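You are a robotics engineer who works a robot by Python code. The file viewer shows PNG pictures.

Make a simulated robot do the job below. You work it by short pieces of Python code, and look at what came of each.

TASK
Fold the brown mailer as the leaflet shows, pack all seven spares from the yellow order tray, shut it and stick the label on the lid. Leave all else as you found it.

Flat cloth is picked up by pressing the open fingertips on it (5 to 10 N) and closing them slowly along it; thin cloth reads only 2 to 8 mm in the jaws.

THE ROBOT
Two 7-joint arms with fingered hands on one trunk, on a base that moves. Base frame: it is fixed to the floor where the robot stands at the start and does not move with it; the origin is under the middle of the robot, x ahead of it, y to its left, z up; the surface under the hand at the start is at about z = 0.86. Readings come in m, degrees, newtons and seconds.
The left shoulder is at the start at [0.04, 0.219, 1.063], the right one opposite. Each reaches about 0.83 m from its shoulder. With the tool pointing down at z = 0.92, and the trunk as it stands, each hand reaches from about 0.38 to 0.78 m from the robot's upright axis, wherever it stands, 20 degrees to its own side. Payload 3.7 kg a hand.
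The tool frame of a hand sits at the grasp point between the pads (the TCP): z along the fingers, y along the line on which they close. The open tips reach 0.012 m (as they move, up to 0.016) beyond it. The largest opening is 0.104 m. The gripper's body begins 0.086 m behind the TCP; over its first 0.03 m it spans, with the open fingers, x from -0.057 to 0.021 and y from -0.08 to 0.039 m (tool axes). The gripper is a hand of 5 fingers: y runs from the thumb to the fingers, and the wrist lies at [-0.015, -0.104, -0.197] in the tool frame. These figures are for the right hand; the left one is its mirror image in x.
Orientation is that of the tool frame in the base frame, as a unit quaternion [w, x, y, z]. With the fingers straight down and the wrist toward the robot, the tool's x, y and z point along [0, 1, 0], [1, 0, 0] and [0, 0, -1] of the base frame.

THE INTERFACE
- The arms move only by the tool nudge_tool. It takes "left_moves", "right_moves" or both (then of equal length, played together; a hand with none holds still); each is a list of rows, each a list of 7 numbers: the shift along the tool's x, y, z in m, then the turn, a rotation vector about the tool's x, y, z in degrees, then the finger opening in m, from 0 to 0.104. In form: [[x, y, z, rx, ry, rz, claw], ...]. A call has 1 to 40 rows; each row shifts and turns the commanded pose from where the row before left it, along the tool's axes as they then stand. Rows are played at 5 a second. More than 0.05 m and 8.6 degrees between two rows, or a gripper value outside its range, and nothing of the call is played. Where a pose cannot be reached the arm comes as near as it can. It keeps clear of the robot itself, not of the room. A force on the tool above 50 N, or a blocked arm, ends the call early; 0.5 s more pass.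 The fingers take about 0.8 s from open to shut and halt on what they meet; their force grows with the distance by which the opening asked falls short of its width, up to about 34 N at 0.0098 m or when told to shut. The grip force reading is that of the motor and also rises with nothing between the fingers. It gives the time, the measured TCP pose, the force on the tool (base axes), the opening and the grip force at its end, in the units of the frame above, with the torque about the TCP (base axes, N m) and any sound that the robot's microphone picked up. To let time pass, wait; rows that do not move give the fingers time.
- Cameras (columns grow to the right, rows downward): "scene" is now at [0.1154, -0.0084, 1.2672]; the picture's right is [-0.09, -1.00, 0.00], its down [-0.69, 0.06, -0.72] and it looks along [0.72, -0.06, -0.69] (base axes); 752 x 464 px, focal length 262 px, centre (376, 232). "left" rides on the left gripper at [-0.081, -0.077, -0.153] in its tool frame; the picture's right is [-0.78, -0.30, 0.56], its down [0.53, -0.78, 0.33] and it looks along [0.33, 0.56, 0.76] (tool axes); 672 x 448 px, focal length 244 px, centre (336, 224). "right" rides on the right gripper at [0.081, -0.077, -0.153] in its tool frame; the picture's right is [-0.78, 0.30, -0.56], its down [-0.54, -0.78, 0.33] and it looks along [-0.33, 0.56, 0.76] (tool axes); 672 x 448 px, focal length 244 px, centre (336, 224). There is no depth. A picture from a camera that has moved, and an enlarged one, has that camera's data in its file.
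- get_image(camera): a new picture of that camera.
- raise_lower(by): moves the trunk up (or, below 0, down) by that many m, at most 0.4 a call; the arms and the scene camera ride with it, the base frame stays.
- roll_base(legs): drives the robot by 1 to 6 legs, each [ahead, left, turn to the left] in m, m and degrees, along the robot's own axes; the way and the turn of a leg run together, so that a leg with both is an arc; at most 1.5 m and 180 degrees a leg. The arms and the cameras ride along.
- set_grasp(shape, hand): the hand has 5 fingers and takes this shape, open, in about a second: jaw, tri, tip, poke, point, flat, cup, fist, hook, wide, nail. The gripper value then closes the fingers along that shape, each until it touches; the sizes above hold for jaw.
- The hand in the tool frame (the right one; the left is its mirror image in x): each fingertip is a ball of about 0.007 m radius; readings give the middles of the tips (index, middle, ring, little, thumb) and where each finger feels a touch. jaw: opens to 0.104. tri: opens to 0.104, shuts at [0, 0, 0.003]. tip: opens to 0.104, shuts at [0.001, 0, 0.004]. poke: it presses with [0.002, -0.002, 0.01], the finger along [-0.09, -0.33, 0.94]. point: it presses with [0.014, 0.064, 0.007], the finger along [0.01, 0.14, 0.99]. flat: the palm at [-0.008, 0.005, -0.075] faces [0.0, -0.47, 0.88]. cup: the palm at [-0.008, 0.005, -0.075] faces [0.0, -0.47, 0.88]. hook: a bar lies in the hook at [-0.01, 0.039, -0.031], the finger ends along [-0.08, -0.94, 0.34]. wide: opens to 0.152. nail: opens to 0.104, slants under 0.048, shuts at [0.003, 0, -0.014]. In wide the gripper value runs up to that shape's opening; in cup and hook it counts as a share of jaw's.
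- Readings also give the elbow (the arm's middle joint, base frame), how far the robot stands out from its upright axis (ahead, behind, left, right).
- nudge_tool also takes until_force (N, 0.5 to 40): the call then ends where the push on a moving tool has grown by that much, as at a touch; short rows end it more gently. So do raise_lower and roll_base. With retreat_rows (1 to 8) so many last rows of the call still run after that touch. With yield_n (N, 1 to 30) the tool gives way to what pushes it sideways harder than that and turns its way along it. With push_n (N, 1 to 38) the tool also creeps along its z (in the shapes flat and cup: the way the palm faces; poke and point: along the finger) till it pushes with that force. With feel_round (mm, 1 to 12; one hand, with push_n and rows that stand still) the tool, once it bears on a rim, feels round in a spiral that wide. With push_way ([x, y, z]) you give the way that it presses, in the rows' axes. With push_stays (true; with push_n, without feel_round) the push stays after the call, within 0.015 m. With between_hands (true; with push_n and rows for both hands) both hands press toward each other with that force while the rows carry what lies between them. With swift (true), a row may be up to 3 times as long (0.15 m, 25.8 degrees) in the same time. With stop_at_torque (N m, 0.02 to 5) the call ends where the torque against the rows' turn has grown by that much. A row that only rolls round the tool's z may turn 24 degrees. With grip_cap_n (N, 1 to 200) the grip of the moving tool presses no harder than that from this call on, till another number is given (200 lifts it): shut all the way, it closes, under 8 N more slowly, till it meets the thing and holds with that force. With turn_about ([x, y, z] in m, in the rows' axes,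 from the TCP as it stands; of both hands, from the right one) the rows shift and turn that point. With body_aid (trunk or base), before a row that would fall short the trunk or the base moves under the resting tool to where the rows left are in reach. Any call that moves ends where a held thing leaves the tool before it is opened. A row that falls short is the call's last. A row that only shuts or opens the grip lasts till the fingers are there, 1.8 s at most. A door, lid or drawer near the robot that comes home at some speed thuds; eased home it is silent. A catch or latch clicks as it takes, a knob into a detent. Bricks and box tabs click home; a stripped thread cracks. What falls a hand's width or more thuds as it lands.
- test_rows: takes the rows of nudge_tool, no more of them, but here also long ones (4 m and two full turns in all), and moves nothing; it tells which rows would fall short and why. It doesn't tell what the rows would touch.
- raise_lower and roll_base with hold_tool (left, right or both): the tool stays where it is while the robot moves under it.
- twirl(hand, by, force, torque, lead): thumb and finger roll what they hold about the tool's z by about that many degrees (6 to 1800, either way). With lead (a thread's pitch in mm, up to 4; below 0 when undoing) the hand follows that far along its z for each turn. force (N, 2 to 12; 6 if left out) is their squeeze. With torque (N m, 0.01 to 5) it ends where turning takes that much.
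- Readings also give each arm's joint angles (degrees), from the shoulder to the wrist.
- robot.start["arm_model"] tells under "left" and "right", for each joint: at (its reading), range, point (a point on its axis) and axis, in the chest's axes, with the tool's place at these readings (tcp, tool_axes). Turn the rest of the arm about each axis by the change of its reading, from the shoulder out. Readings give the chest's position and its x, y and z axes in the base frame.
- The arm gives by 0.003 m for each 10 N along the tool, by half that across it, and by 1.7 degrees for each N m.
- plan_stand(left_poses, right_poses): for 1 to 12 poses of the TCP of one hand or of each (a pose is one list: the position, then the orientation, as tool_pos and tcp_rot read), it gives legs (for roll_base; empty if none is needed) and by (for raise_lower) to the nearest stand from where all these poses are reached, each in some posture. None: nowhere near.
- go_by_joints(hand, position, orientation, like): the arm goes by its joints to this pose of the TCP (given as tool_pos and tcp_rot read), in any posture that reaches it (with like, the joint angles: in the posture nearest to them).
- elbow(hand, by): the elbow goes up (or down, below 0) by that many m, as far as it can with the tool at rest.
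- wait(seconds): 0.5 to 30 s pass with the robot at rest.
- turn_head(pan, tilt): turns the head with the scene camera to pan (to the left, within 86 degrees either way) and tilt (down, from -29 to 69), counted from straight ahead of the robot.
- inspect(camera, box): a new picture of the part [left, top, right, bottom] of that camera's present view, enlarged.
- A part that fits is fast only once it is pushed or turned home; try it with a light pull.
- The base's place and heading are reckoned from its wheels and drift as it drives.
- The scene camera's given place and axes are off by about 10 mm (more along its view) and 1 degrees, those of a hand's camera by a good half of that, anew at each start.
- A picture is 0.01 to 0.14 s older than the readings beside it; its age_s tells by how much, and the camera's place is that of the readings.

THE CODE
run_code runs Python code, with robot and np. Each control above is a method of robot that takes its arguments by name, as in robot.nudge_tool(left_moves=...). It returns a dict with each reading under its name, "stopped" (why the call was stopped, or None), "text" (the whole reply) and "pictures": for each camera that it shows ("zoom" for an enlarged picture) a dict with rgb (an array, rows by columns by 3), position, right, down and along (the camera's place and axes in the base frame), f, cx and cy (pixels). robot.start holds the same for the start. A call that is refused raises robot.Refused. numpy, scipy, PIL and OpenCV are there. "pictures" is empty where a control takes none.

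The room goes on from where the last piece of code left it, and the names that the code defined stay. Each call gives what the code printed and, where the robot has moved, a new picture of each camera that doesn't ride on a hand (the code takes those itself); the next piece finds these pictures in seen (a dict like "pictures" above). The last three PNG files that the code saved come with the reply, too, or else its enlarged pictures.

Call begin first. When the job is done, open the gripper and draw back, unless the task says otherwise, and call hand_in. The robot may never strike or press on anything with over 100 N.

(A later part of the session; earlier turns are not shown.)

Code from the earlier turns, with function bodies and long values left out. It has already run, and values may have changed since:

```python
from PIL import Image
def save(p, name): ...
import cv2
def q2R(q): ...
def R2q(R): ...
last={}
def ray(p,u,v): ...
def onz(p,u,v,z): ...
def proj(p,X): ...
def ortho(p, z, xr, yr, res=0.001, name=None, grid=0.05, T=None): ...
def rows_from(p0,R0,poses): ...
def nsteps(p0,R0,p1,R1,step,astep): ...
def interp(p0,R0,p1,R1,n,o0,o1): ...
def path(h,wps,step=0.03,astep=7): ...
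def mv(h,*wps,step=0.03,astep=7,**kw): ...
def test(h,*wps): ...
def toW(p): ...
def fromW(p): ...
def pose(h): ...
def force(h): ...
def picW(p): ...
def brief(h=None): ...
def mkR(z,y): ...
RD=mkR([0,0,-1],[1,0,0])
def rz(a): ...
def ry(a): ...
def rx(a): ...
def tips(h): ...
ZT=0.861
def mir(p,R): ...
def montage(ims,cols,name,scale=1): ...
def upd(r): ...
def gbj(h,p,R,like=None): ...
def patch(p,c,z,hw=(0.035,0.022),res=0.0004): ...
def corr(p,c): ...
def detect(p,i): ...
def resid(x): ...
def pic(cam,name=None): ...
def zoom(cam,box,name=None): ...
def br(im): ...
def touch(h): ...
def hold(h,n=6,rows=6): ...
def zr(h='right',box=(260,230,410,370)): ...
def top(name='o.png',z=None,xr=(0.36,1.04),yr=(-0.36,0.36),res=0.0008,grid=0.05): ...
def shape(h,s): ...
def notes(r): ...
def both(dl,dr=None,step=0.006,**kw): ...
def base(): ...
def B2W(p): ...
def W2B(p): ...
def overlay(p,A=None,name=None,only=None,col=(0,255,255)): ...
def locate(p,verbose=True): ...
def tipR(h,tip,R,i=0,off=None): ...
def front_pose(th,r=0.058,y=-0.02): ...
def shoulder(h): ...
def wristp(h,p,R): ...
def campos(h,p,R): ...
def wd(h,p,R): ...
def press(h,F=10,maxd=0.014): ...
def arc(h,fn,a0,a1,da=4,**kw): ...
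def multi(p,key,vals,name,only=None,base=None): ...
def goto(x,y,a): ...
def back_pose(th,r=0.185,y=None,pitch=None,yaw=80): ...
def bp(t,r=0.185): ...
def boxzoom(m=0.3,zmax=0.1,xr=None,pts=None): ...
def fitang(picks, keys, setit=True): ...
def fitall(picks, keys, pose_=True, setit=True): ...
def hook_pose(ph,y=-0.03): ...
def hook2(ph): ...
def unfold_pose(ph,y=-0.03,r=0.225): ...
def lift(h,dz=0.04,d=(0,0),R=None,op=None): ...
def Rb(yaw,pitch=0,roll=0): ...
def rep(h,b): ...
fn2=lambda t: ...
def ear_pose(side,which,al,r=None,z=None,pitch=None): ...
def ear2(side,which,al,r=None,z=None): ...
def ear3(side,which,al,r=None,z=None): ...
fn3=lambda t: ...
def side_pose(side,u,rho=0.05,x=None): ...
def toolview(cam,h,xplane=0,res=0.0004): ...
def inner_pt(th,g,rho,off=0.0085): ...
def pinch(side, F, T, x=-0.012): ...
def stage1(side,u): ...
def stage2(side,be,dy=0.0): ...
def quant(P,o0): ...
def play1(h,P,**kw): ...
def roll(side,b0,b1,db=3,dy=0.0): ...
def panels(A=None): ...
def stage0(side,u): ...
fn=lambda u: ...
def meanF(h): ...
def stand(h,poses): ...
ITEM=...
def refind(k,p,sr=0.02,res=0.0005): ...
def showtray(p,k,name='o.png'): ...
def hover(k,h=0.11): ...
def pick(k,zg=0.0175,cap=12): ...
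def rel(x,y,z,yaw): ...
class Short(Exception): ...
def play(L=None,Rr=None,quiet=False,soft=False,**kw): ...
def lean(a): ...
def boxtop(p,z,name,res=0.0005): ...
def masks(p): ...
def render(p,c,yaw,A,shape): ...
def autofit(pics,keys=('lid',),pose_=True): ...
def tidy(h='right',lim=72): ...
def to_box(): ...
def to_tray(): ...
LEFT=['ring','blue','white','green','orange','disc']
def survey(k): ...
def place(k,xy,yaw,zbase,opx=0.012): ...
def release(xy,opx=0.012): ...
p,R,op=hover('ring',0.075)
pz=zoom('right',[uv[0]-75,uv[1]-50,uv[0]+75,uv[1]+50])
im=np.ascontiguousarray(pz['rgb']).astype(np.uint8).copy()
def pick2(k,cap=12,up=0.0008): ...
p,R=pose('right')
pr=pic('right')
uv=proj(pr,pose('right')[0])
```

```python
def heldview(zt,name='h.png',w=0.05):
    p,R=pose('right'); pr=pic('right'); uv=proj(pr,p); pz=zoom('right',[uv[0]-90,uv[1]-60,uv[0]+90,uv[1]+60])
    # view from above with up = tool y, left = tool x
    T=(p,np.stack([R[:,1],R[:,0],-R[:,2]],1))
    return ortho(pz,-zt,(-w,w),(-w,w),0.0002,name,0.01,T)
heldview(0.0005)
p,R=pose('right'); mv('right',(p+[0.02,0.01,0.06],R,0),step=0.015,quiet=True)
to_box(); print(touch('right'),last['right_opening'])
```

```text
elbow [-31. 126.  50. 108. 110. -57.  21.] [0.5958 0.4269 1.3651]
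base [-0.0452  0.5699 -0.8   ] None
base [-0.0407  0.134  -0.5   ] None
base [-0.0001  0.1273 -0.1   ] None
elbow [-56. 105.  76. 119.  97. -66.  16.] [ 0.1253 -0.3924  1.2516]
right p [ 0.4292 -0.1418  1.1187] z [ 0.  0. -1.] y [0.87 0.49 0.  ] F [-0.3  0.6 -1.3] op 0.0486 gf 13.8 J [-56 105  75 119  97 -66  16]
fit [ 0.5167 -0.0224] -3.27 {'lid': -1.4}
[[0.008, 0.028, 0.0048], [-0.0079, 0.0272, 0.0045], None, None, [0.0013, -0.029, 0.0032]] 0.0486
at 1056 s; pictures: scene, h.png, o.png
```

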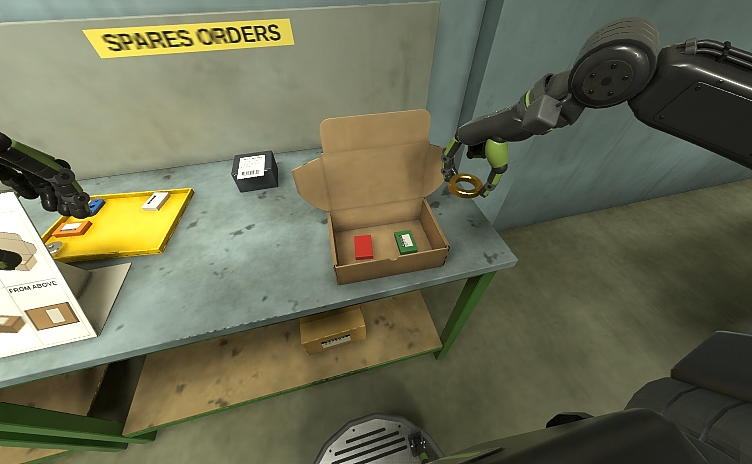

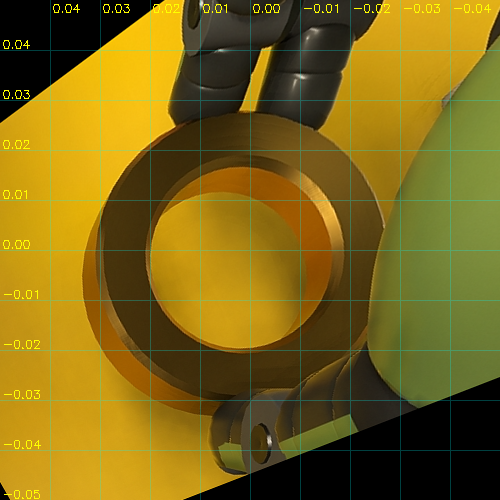

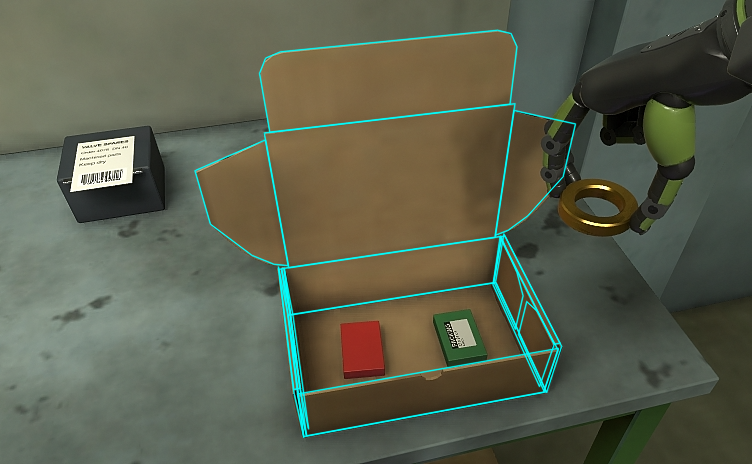

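```python
from scipy.spatial.transform import Rotation as Rot
print([k for k in last.keys()])
def fk(h,q):
    am=robot.start['arm_model'][h]; Rm=np.eye(3); t=np.zeros(3); pts=[]
    for a0,pt,ax,qq in zip(am['at'],am['point'],am['axis'],q):
        pt=np.array(pt); ax=np.array(ax)/np.linalg.norm(ax); pts.append(Rm@pt+t)
        Rj=Rot.from_rotvec(ax*np.radians(qq-a0)).as_matrix(); t=t+Rm@(pt-Rj@pt); Rm=Rm@Rj
    return Rm@np.array(am['tcp'])+t, Rm@np.array(am['tool_axes']).T, np.array(pts)
q0=np.array(last['right_joint angles']); q1=np.array([62,64,-30,118,84,-90,16.])
for s in np.linspace(0,1,7):
    p,R,pts=fk('right',q0+(q1-q0)*s); print(np.round(p,3),np.round(R[:,2],2),np.round(pts[3],3))
```

```text
['stopped', 'clock', 'left_tool_pos', 'left_tcp_rot', 'left_contact_force', 'left_mean force', 'left_moment', 'left_opening', 'left_finger_force', 'left_shape', 'left_fingertips', 'left_joint angles', 'left_elbow', 'right_tool_pos', 'right_tcp_rot', 'right_contact_force', 'right_mean force', 'right_moment', 'right_opening', 'right_finger_force', 'right_shape', 'right_fingertips', 'right_joint angles', 'right_elbow', 'trunk travel left (down, up)', 'robot x, y, heading', 'stands out', 'chest position', 'chest axes', 'head pan, tilt', 'left hand out of reach, approached as far as the arm can', "right joints allow a turn about the tool's z of", 'stopped in row 13 (right hand)', "left joints allow a turn about the tool's z of", 'right hand out of reach, approached as far as the arm can', 'stopped in row 9 (left hand)', 'left_still pressing with', 'stopped in row 6 (right hand)', 'stopped in row 8 (right hand)', 'stopped in row 7 (left hand)', 'stopped in row 7 (right hand)', 'stopped in row 5 (left hand)', 'stopped in row 6 (left hand)', 'stopped in row 3 (left hand)', 'stopped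 in row 9 (right hand)', 'stopped in row 4 (left hand)', 'heard', 'stopped in row 5 (right hand)', 'right_touch']
[ 0.425 -0.269 -0.08 ] [ 0.  0. -1.] [ 0.124 -0.521  0.052]
[ 0.413 -0.331 -0.073] [ 0.01 -0.03 -1.  ] [ 0.083 -0.531  0.044]
[ 0.4   -0.368 -0.077] [ 0.01 -0.   -1.  ] [ 0.058 -0.536  0.015]
[ 0.396 -0.374 -0.089] [ 0.    0.06 -1.  ] [ 0.057 -0.535 -0.021]
[ 0.403 -0.353 -0.097] [-0.01  0.1  -0.99] [ 0.082 -0.529 -0.053]
[ 0.417 -0.313 -0.093] [-0.01  0.09 -1.  ] [ 0.125 -0.517 -0.066]
[ 0.429 -0.267 -0.076] [ 0.01  0.01 -1.  ] [ 0.177 -0.5   -0.053]
at 1056 s; pictures: none, as the robot has not moved
```

```python
GOOD=[62,64,-30,118,84,-90,16]
gbj('right',*rel(0.43,-0.27,1.12,30),like=GOOD); print(touch('right'),last['right_opening'])
pz=boxzoom(); autofit([pz]); boxtop(pz,0.0155,'o.png')
xy=(0.003,-0.004); R=Rb(0)
wps=[(B2W([xy[0]-0.04,xy[1],0.17]),R),(B2W([*xy,0.125]),R),(B2W([*xy,0.010]),R)]
print([round(wd('right',*w),3) for w in wps]); test('right',*wps)
```

```text
right p [ 0.4296 -0.1431  1.1204] z [-0. -0. -1.] y [ 0.87  0.5  -0.  ] F [-0.9 -0.1 -1.7] op 0.049 gf 14.2 J [ 61  65 -29 119  84 -90  15]
[[0.0076, 0.028, 0.0041], [-0.0081, 0.0275, 0.004], None, None, [0.0001, -0.0291, 0.0026]] 0.049
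fit [ 0.517  -0.0222] -3.34 {'lid': -1.2}
[np.float64(0.34), np.float64(0.378), np.float64(0.401)]
every row is in reach
right fingertips at the last pose, as now bent (base frame): [[0.571, -0.06, 0.869], [0.573, -0.078, 0.869], [0.54, -0.099, 0.939], [0.539, -0.111, 0.943], [0.507, -0.077, 0.87]]
at 1061 s; pictures: scene, o.png
```

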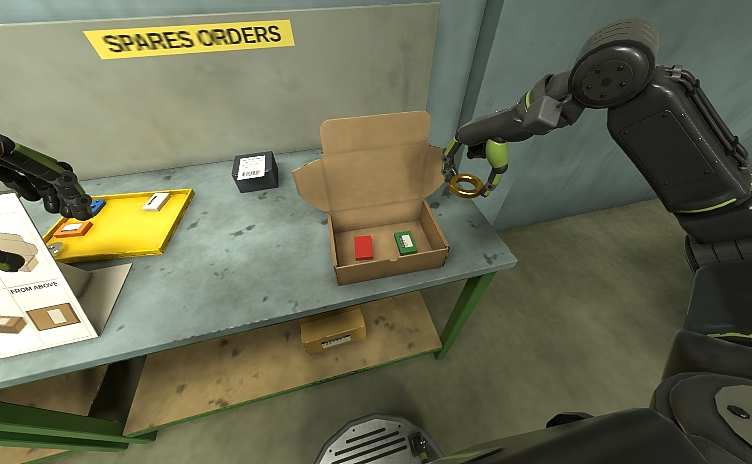

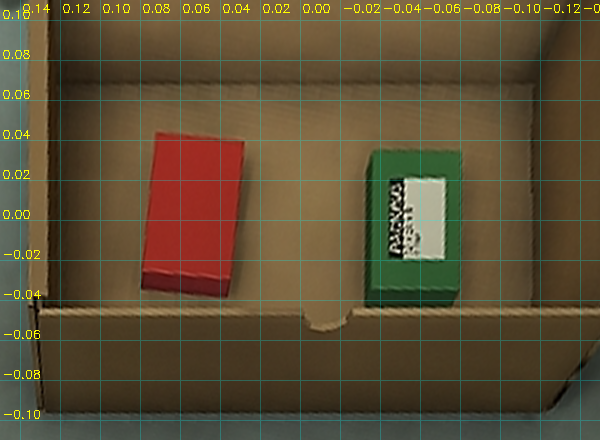

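```python
def over(k,xy,yaw,zbase,h=0.024):
    it=ITEM[k]; R=Rb(yaw); zt=zbase+it['zg']-0.0045
    r=mv('right',(B2W([xy[0]-0.04,xy[1],0.17]),R),(B2W([*xy,0.125]),R),step=0.03,quiet=True)
    if r['stopped']: print(r['stopped']); return False
    r=mv('right',(B2W([*xy,zt+h]),R),step=0.012,quiet=True); upd(robot.wait(seconds=0.5)); print(W2B(pose('right')[0]),r['stopped']); return not r['stopped']
def down(k,xy,yaw,zbase,opx=0.012):
    it=ITEM[k]; R=Rb(yaw); zt=zbase+it['zg']-0.0045
    r=mv('right',(B2W([*xy,zt-0.005]),R),step=0.004,until_force=2.5); at=W2B(pose('right')[0]); print('at',at,'expected z',zt,meanF('right'))
    if abs(at[2]-zt)>0.005: print('touchdown height off; not opening'); return False
    return release(xy,opx)
over('ring',(0.003,-0.002),0,0); pr=pic('right','r.png'); boxtop(pr,0.0155,'o.png');
```

```text
[ 0.0015 -0.0021  0.0325] None
at 1066 s; pictures: scene, r.png, o.png
```

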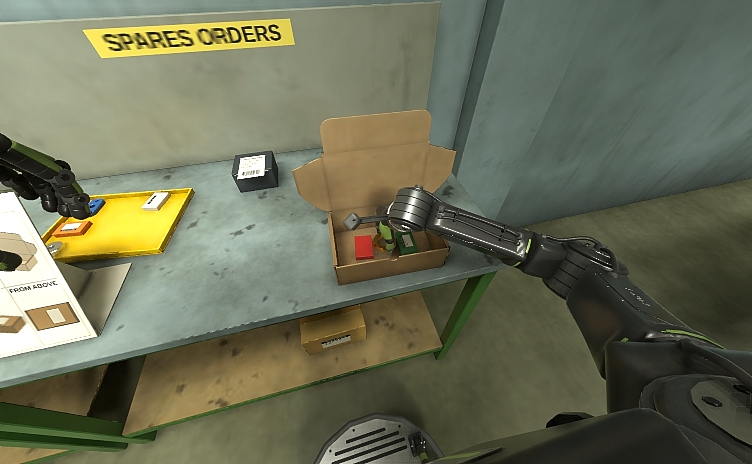

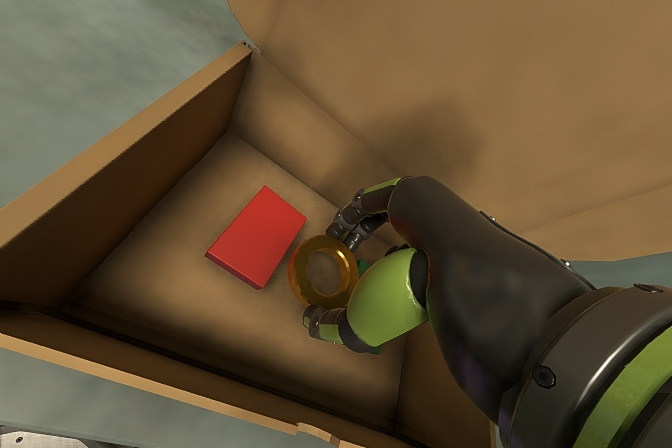

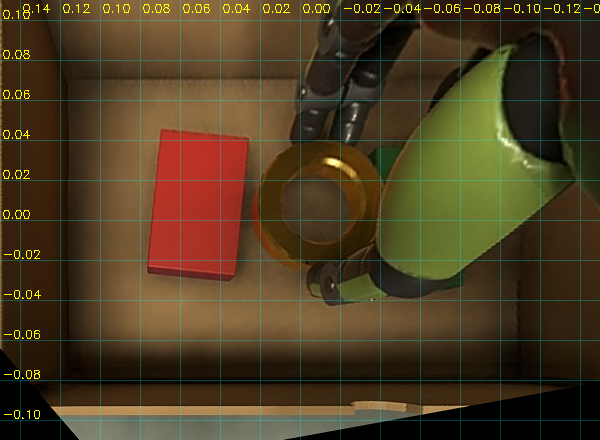

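```python
ok=down('ring',(0.004,-0.0035),0,0.0,opx=0.02); print(ok)
if ok: LEFT.remove('ring')
pr=pic('right','r.png'); boxtop(pr,0.012,'o.png');
```

```text
right p [ 0.5234 -0.0254  0.8752] z [ 0.    0.01 -1.  ] y [ 1.   -0.05  0.  ] F [ 0.3 -0.1 -1.3] op 0.0494 gf 14.0 J [ 48  38 -60 106  28 -80  60]
STOPPED stopped in row 7 (right hand): the force on the tool changed by as much as was asked; the commanded pose now lies on the row's line, as far along as the tool got
at [ 0.0066 -0.0029  0.0117] expected z 0.010999999999999958 [-0.11  0.12 -1.3 ]
None
None [-0.11 -0.14 -0.04] None
right p [ 0.472  -0.0526  1.0506] z [ 0.    0.01 -1.  ] y [ 1.   -0.05  0.  ] F [-0.5 -1.  -0.5] op 0.0688 gf 0.2 J [  63   43  -47  123   48 -104   60]
True
at 1075 s; pictures: scene, r.png, o.png
```

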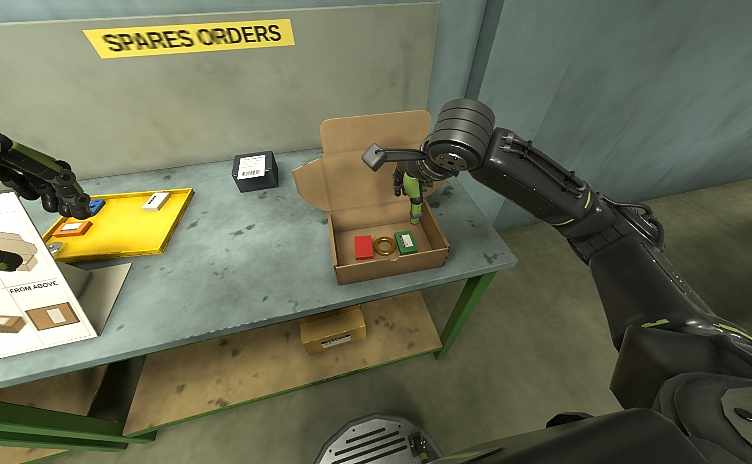

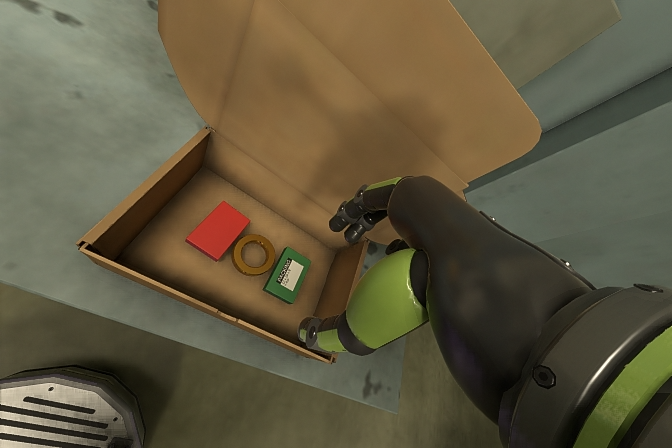

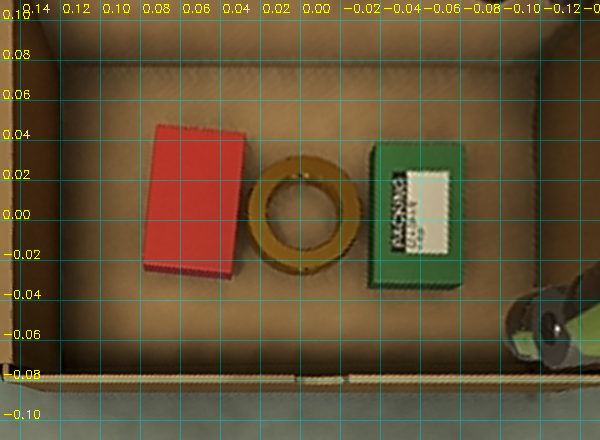

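```python
to_tray(); brief('right'); pr=survey('white')
```

```text
base [-0.04    0.3027 -0.4   ] None
base [-0.0388  0.5833 51.7   ] None
base [ 0.1326  0.6029 51.7   ] None
right p [0.8197 0.631  1.0186] z [ 0.  0. -1.] y [0.18 0.98 0.  ] F [-0.9  1.   1. ] op 0.0688 gf 0.1 J [ 36  87 -32  83 109 -64 -38]
elbow [ 18.  78.  -2.  82.  98. -73. -36.] [0.598  0.3377 1.1497]
right p [0.8201 0.6314 1.0184] z [-0.  0. -1.] y [0.18 0.98 0.  ] F [ 0.3 -0.1  0.5] op 0.0688 gf 0.1 J [ 18  78  -3  82  98 -73 -36]
blue match 0.62 shift [-0.001 -0.009]
white match 0.54 shift [ 0.001  -0.0075]
orange match 0.9 shift [ 0.    -0.009]
disc match 0.58 shift [ 0.0005 -0.008 ]
shift [ 0.    -0.009] 1
at 1093 s; pictures: scene, r.png, o.png
```

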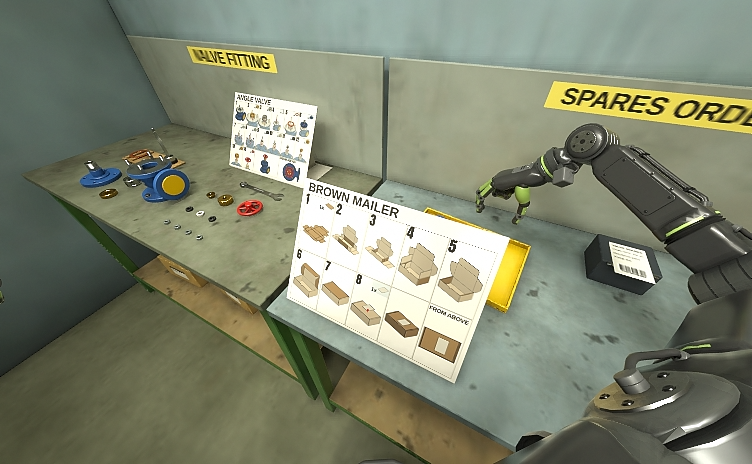

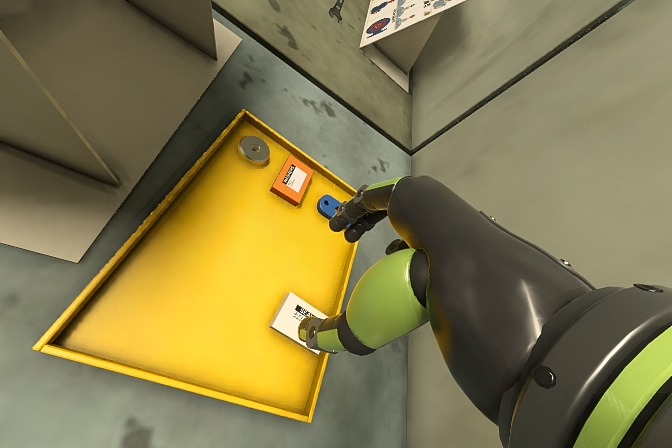

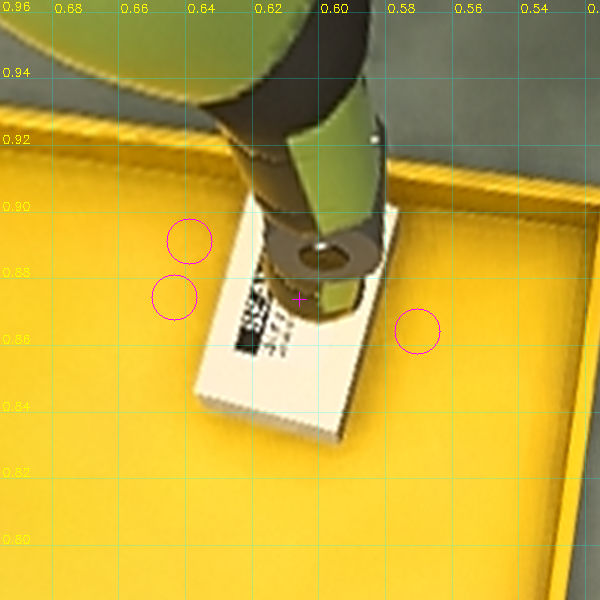

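```python
ITEM['white']['c']=np.array([0.8735,0.6065]); ITEM['white']['op']=0.06
p,R,op=hover('white',0.075); mv('right',(p,R,op),step=0.02); upd(robot.wait(seconds=0.5))
pr=pic('right','r.png'); showtray(pr,'white')
```

```text
right p [0.8736 0.6056 0.9353] z [-0.  0. -1.] y [0.26 0.97 0.  ] F [-0.2 -0.5 -0.2] op 0.0597 gf 0.1 J [ 22  70  -7  65  93 -70 -48]
at 1095 s; pictures: scene, r.png, o.png
```

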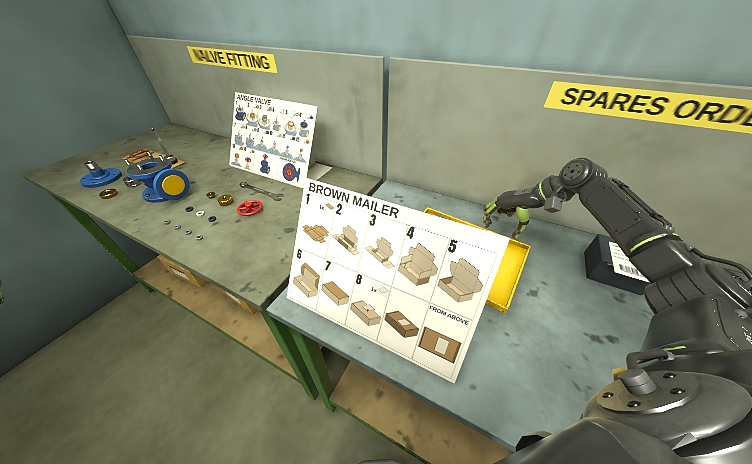

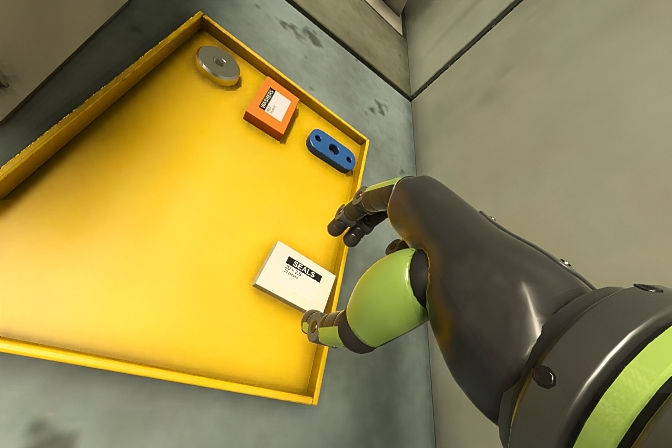

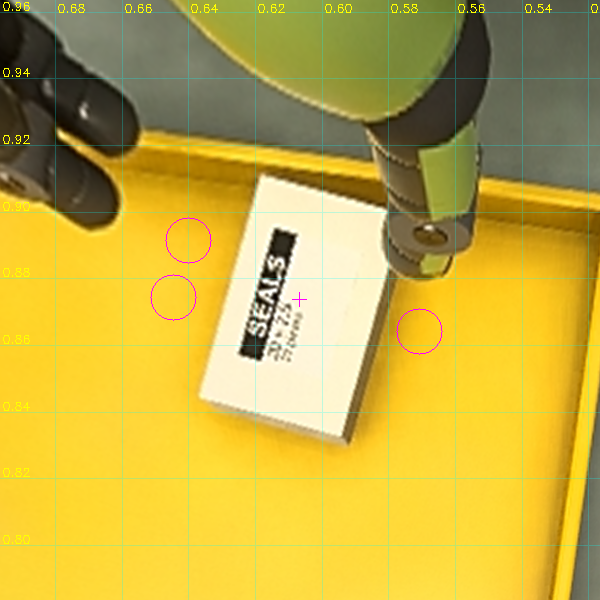

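```python
ITEM['white'].update(c=np.array([0.872,0.6055]),dx=0.003)
ok=pick('white'); print(ok); heldview(-0.002)
```

```text
right p [0.8695 0.6061 0.8782] z [-0.01  0.   -1.  ] y [0.26 0.97 0.  ] F [0.3 0.  0.3] op 0.0597 gf 0.1 J [ 19  65  -7  62  92 -65 -52]
err [ 0.0004 -0.0002 -0.0003] None
right p [0.8695 0.6063 0.8784] z [-0.01  0.   -1.  ] y [0.26 0.97 0.  ] F [-0.5 -0.8 -0.5] op 0.0391 gf 12.1 J [ 19  65  -7  62  92 -65 -52]
[[0.0075, 0.0221, 0.0035], [-0.0083, 0.0215, 0.0039], None, None, [0.0004, -0.0232, 0.0032]]
None
right p [0.8682 0.6072 0.9691] z [-0.01  0.   -1.  ] y [0.26 0.97 0.  ] F [-0.2 -0.4 -0.5] op 0.0381 gf 12.4 J [ 23  72  -6  68  92 -73 -44]
[-0.13 -0.17  0.02] [[0.0089, 0.0208, 0.0043], [-0.0099, 0.021, 0.004], None, None, [0.0008, -0.0227, 0.0032]]
True
at 1105 s; pictures: scene, h.png
```

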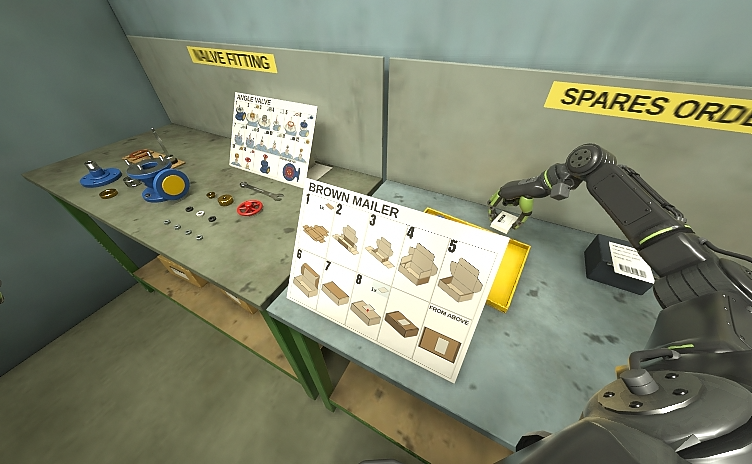

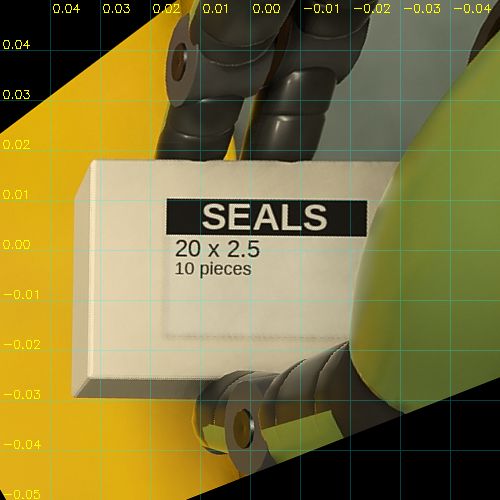

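```python
def fixpost():
    q0=np.array(last['right_joint angles'])
    if q0[1]>80 or q0[0]<10:
        q1=np.array(GOOD,float); P=np.array([fk('right',q0+(q1-q0)*s)[0] for s in np.linspace(0,1,9)]); d=P-P[0]
        print('swing',d.min(0),d.max(0))
        if d[:,0].max()<0.04 and d[:,1].max()<0.05 and d[:,2].min()>-0.06: gbj('right',*pose('right'),like=GOOD)
        else: print('NOT FIXED')
to_box(); fixpost(); print(touch('right'))
xy=(0.004,0.056); R=Rb(85)
wps=[(B2W([xy[0]-0.04,xy[1],0.17]),R),(B2W([*xy,0.125]),R),(B2W([*xy,0.025]),R)]
print([round(wd('right',*w),3) for w in wps]); test('right',*wps)
```

```text
base [-0.0409  0.5698 -0.2   ] None
base [-0.0383  0.1344  0.1   ] None
base [0.0012 0.1298 0.1   ] None
right p [ 0.4289 -0.1412  1.1201] z [ 0.  0. -1.] y [0.87 0.5  0.  ] F [-0.4  0.1  0.1] op 0.0376 gf 12.0 J [ 61  66 -30 119  85 -89  16]
fit [ 0.5199 -0.0194] -3.24 {'lid': -1.4}
[[0.0083, 0.0203, 0.0044], [-0.0093, 0.0208, 0.0042], None, None, [0.0002, -0.0235, 0.0035]]
[np.float64(0.447), np.float64(0.486), np.float64(0.499)]
every row is in reach
right fingertips at the last pose, as now bent (base frame): [[0.527, 0.017, 0.885], [0.544, 0.018, 0.885], [0.562, -0.012, 0.954], [0.574, -0.012, 0.959], [0.537, -0.038, 0.886]]
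at 1120 s; pictures: scene, o.png
```

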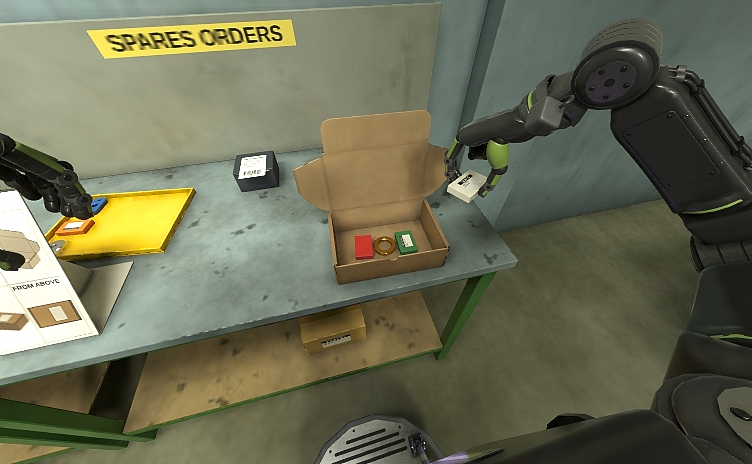

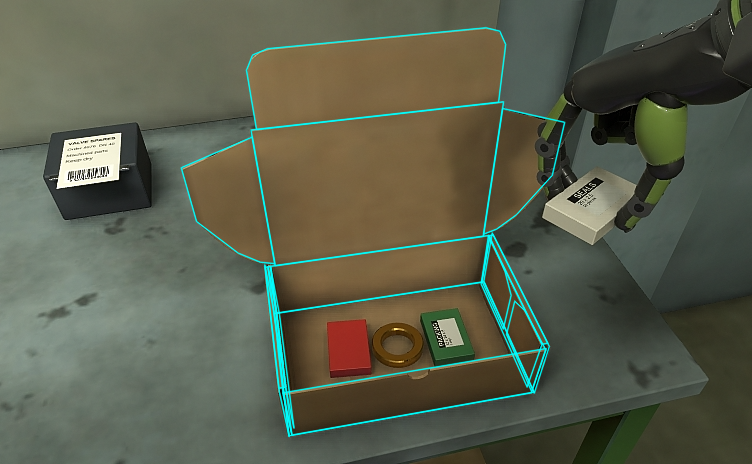

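```python
over('white',(0.003,0.056),85,0.0155,h=0.02); brief('right'); pr=pic('right','r.png'); boxtop(pr,0.0155,'o.png');
```

```text
[0.0051 0.057  0.0473] None
right p [0.5282 0.0373 0.9108] z [ 0.  0. -1.] y [0.14 0.99 0.  ] F [ 0.7 -1.   0.1] op 0.0385 gf 12.0 J [ 55  28 -49  80  81 -78 -46]
at 1126 s; pictures: scene, r.png, o.png
```

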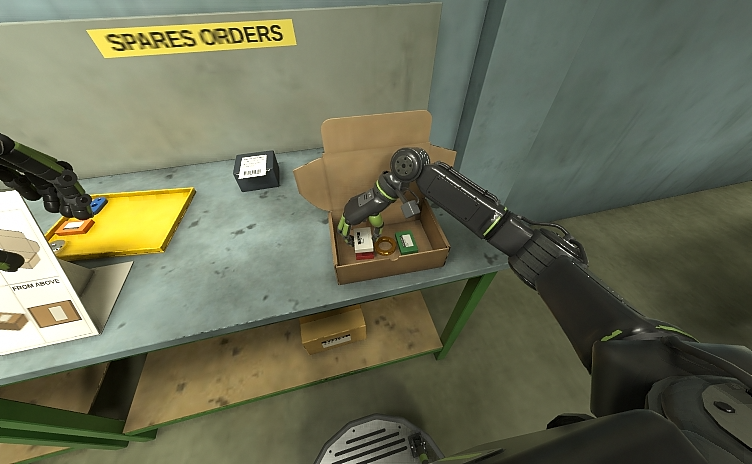

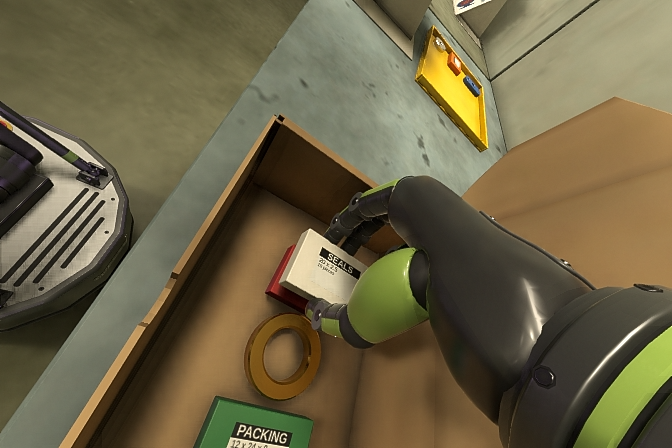

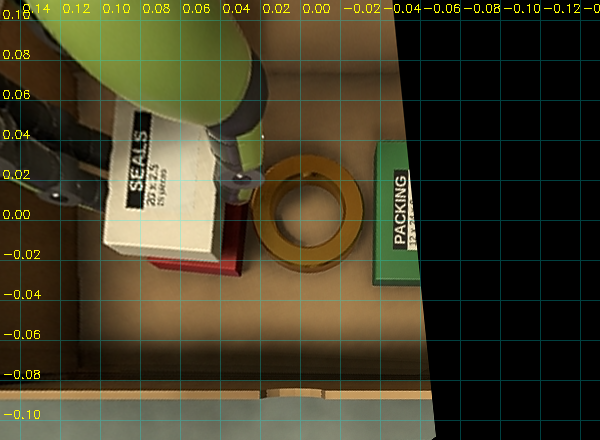

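```python
ok=down('white',(0.003,0.055),85,0.0155,opx=0.016); print(ok)
if ok: LEFT.remove('white')
pr=pic('right','r.png'); boxtop(boxzoom(),0.031,'o.png');
```

```text
right p [0.5261 0.036  0.8905] z [ 0.  0. -1.] y [0.14 0.99 0.  ] F [-0.5  0.4  1. ] op 0.0385 gf 11.7 J [ 53  28 -49  80  80 -76 -47]
STOPPED stopped in row 7 (right hand): the force on the tool changed by as much as was asked; the commanded pose now lies on the row's line, as far along as the tool got
at [0.003  0.0557 0.027 ] expected z 0.02839999999999997 [ 0.37 -0.2   0.87]
None
None [-0.22  0.   -0.19] None
right p [0.4758 0.0089 1.0532] z [ 0.  0. -1.] y [0.15 0.99 0.  ] F [-0.2 -1.2  0.2] op 0.0546 gf 0.1 J [ 63  36 -41  97  90 -91 -29]
True
at 1136 s; pictures: scene, r.png, o.png
```

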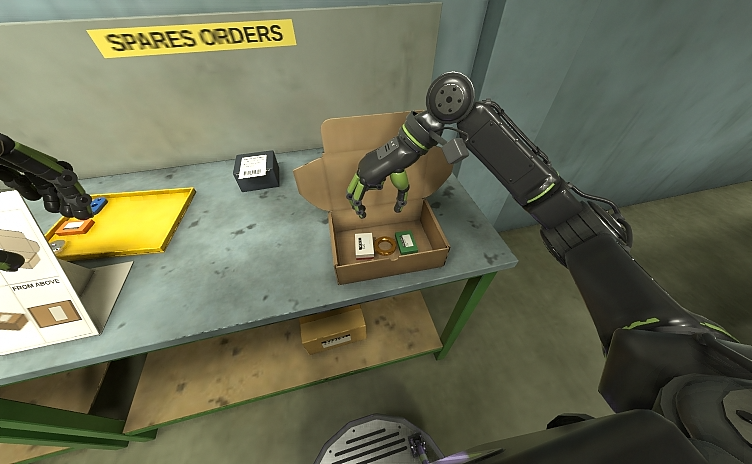

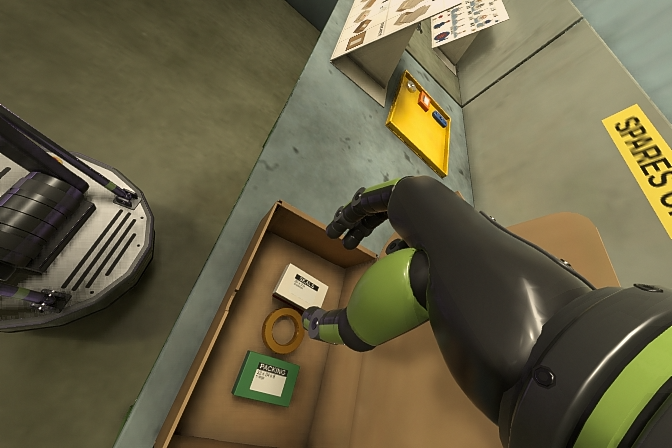

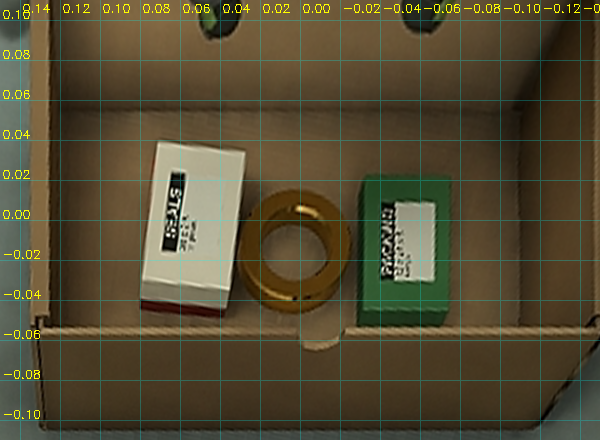

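```python
to_tray(); brief('right'); pr=survey('orange')
p,R,op=hover('orange',0.10); print(p,wd('right',p,R)); test('right',(p,R),hover('orange',0.0175)[:2])
```

```text
base [-0.0399  0.2988  0.2   ] None
base [-0.0396  0.5755 52.4   ] None
base [ 0.1378  0.6017 52.5   ] None
right p [0.8177 0.6318 1.0201] z [-0.  0. -1.] y [0.17 0.99 0.  ] F [ 1.2 -0.7  0.3] op 0.0711 gf 0.1 J [ 42  89 -38  84 110 -64 -38]
elbow [ 13.  81.   1.  84. 100. -72. -35.] [0.6024 0.3348 1.1528]
right p [0.8174 0.6314 1.0205] z [-0.  0. -1.] y [0.17 0.99 0.  ] F [-0.  -0.6  0.4] op 0.0711 gf 0.0 J [ 14  81   1  84 100 -72 -35]
blue match 0.59 shift [ 0.0045 -0.0045]
orange match 0.9 shift [ 0.0055 -0.003 ]
disc match 0.58 shift [ 0.006 -0.002]
shift [ 0.0055 -0.003 ] 1
[0.812 0.795 0.961] 0.5192901853785931
every row is in reach
right fingertips at the last pose, as now bent (base frame): [[0.67, 0.829, 0.873], [0.688, 0.83, 0.873], [0.707, 0.782, 0.932], [0.719, 0.782, 0.939], [0.685, 0.745, 0.874]]
at 1155 s; pictures: scene, r.png, o.png
```

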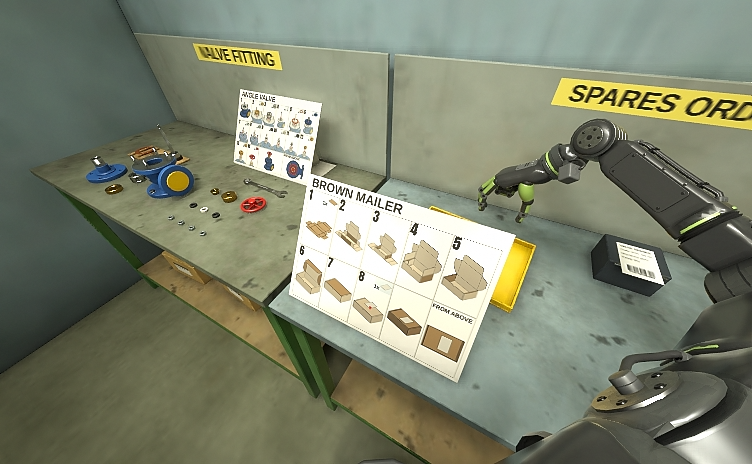

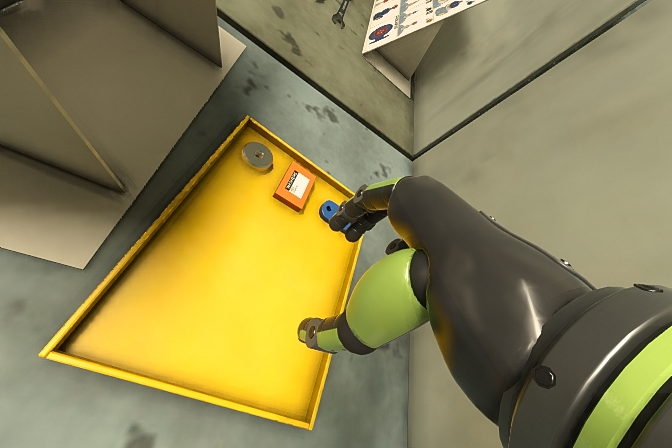

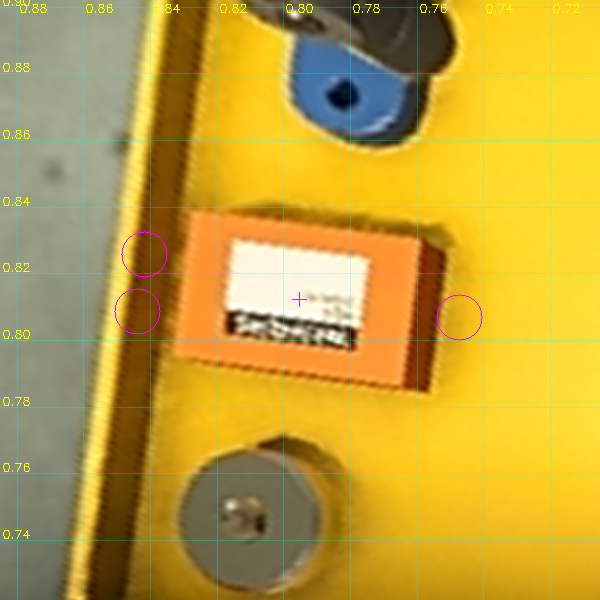

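```python
p,R,op=hover('orange',0.075); mv('right',(p+[0,0,0.03],R,op),(p,R,op),step=0.02); upd(robot.wait(seconds=0.5)); brief('right')
pr=pic('right','r.png'); uv=proj(pr,np.array([*ITEM['orange']['c'],ZT+0.02])); pz=zoom('right',[uv[0]-120,uv[1]-90,uv[0]+120,uv[1]+70]); showtray(pz,'orange')
print(np.array(last['right_fingertips']))
```

```text
right p [0.8143 0.794  0.9346] z [ 0. -0. -1.] y [ 0.11  0.99 -0.  ] F [0.5 0.2 0.5] op 0.0826 gf 0.1 J [ 45  52 -24  71  75 -73 -33]
right p [0.8141 0.7937 0.9348] z [ 0. -0. -1.] y [ 0.11  0.99 -0.  ] F [-0.8 -0.6  0.4] op 0.0826 gf 0.2 J [ 45  52 -24  71  75 -73 -33]
[[ 0.0092  0.0484  0.0044]
 [-0.0092  0.0478  0.0045]
 [-0.0255 -0.0067 -0.0543]
 [-0.0375 -0.0079 -0.0624]
 [-0.0006 -0.0489  0.003 ]]
at 1158 s; pictures: scene, r.png, o.png
```

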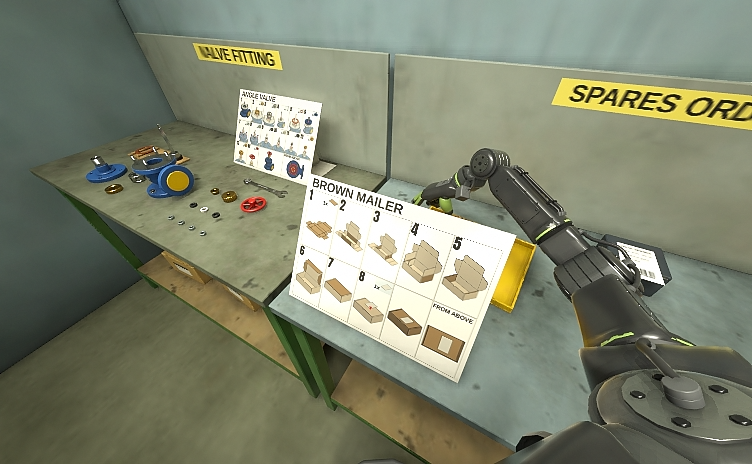

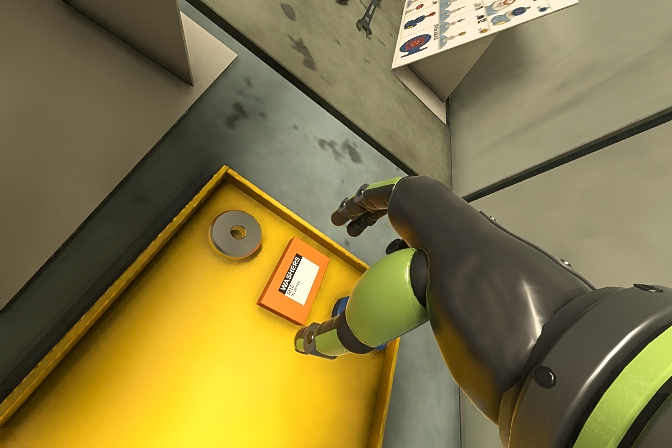

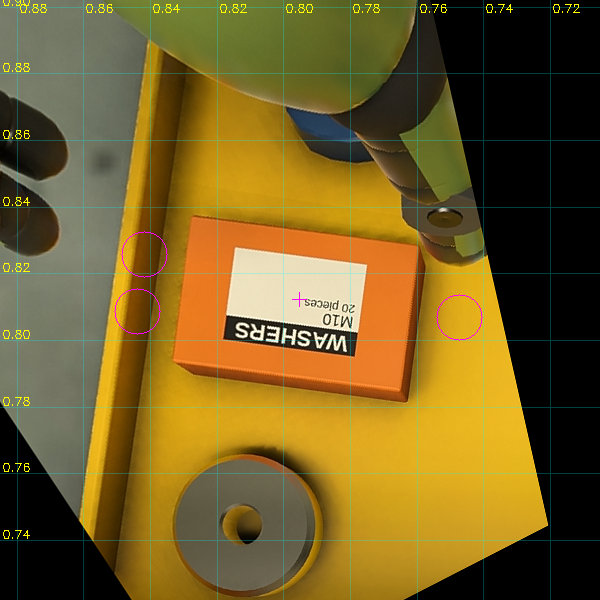

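```python
it=ITEM['orange']; it.update(c=np.array([0.8118,0.796]),yaw=83); R=rz(83)@RD; u=R[:,1]; op=0.088
c=np.array([*it['c'],ZT]); p0=c+u*(0.0405-(op/2+0.007))
mv('right',(p0+[0,0,0.045],R,op),step=0.01,quiet=True); upd(robot.wait(seconds=0.5))
mv('right',(p0+[0,0,0.036],R,op),step=0.005,quiet=True); upd(robot.wait(seconds=0.5)); print('err',pose('right')[0]-p0,tips('right')[:2]-c)
pr=pic('right'); uv=proj(pr,tips('right')[0]); zoom('right',[uv[0]-60,uv[1]-40,uv[0]+60,uv[1]+40],'z.png');
```

```text
err [ 0.0025 -0.0008  0.0349] [[-0.0014  0.0412  0.0305]
 [ 0.0166  0.0377  0.0312]]
at 1161 s; pictures: scene, z.png
```

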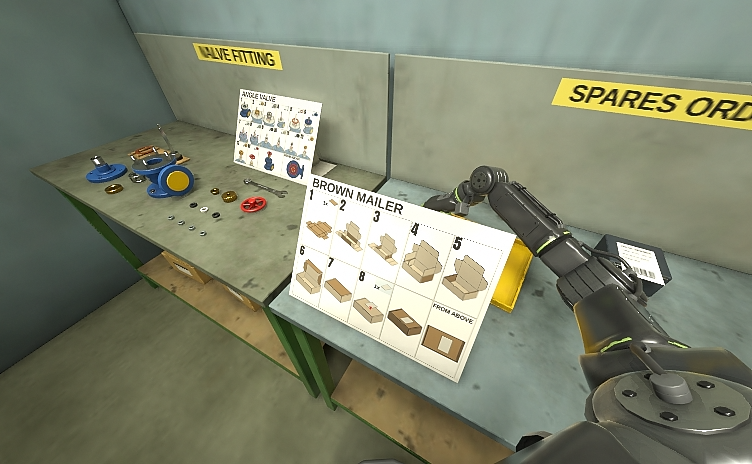

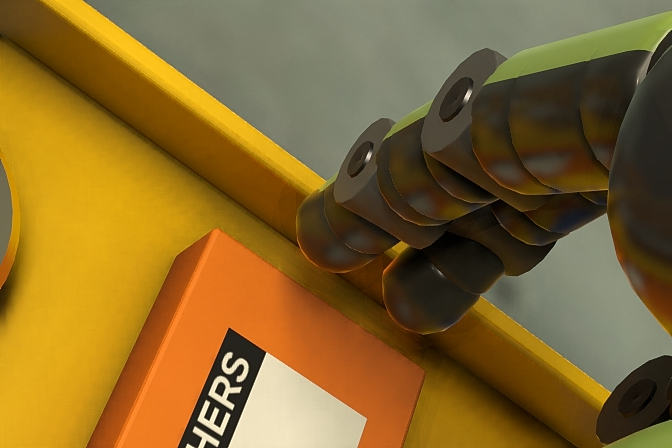

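```python
r=mv('right',(p0+[-0.001,0,0.0215],R,op),step=0.003,until_force=2); print(pose('right')[0]-p0,touch('right'),meanF('right'))
p=pose('right')[0]
if p[2]-ZT<0.026:
    r=mv('right',(p-u*0.025,R,op),step=0.004,until_force=4); upd(robot.wait(seconds=0.5)); print(touch('right'))
pr=pic('right','r.png'); uv=proj(pr,np.array([*ITEM['orange']['c'],ZT+0.02])); pz=zoom('right',[uv[0]-120,uv[1]-60,uv[0]+120,uv[1]+100]); showtray(pz,'orange')
```

```text
right p [0.8096 0.7864 0.8874] z [ 0. -0. -1.] y [ 0.12  0.99 -0.  ] F [0.8 0.9 1.2] op 0.0884 gf 0.0 J [ 39  52 -24  71  75 -68 -35]
STOPPED stopped in row 5 (right hand): the force on the tool changed by as much as was asked; the commanded pose now lies on the row's line, as far along as the tool got
[-0.0009  0.0009  0.0264] [[0.0091, 0.0471, 0.0083], [-0.0095, 0.0479, 0.0078], None, None, None] [0.14 0.59 1.13]
at 1163 s; pictures: scene, r.png, o.png
```

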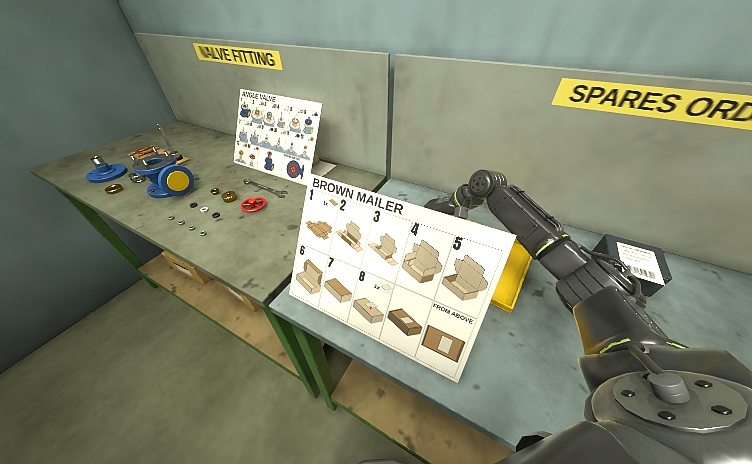

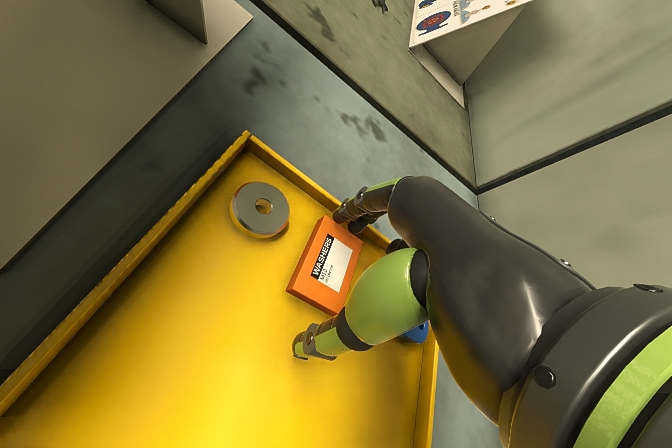

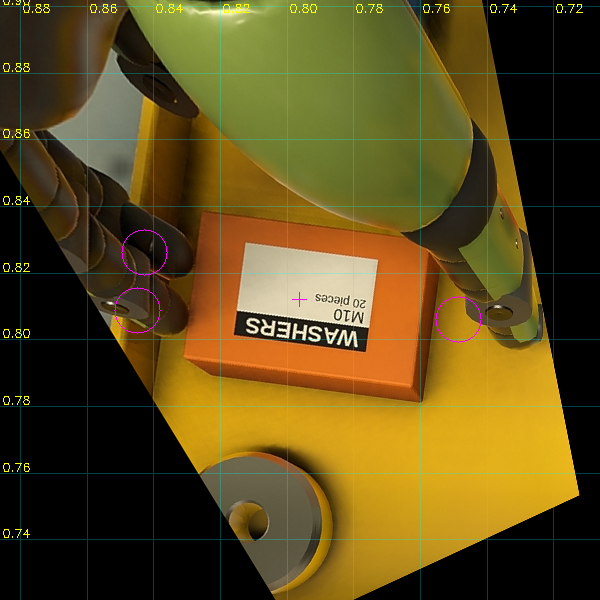

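```python
p=pose('right')[0]
r=mv('right',(p-u*0.003+[0,0,-0.001],R,op),(p-u*0.012+[0,0,-0.005],R,op),(p-u*0.026+[0,0,-0.007],R,op),step=0.003,until_force=6); upd(robot.wait(seconds=0.5)); print(touch('right'),pose('right')[0]-p)
pr=pic('right','r.png'); uv=proj(pr,np.array([*ITEM['orange']['c'],ZT+0.02])); pz=zoom('right',[uv[0]-120,uv[1]-60,uv[0]+120,uv[1]+100]); showtray(pz,'orange')
```

```text
right p [0.8059 0.7598 0.8797] z [-0.  0. -1.] y [0.12 0.99 0.  ] F [0.6 0.4 0.4] op 0.0895 gf 0.0 J [ 33  55 -21  74  78 -66 -36]
None [-0.0037 -0.0265 -0.0078]
at 1166 s; pictures: scene, r.png, o.png
```

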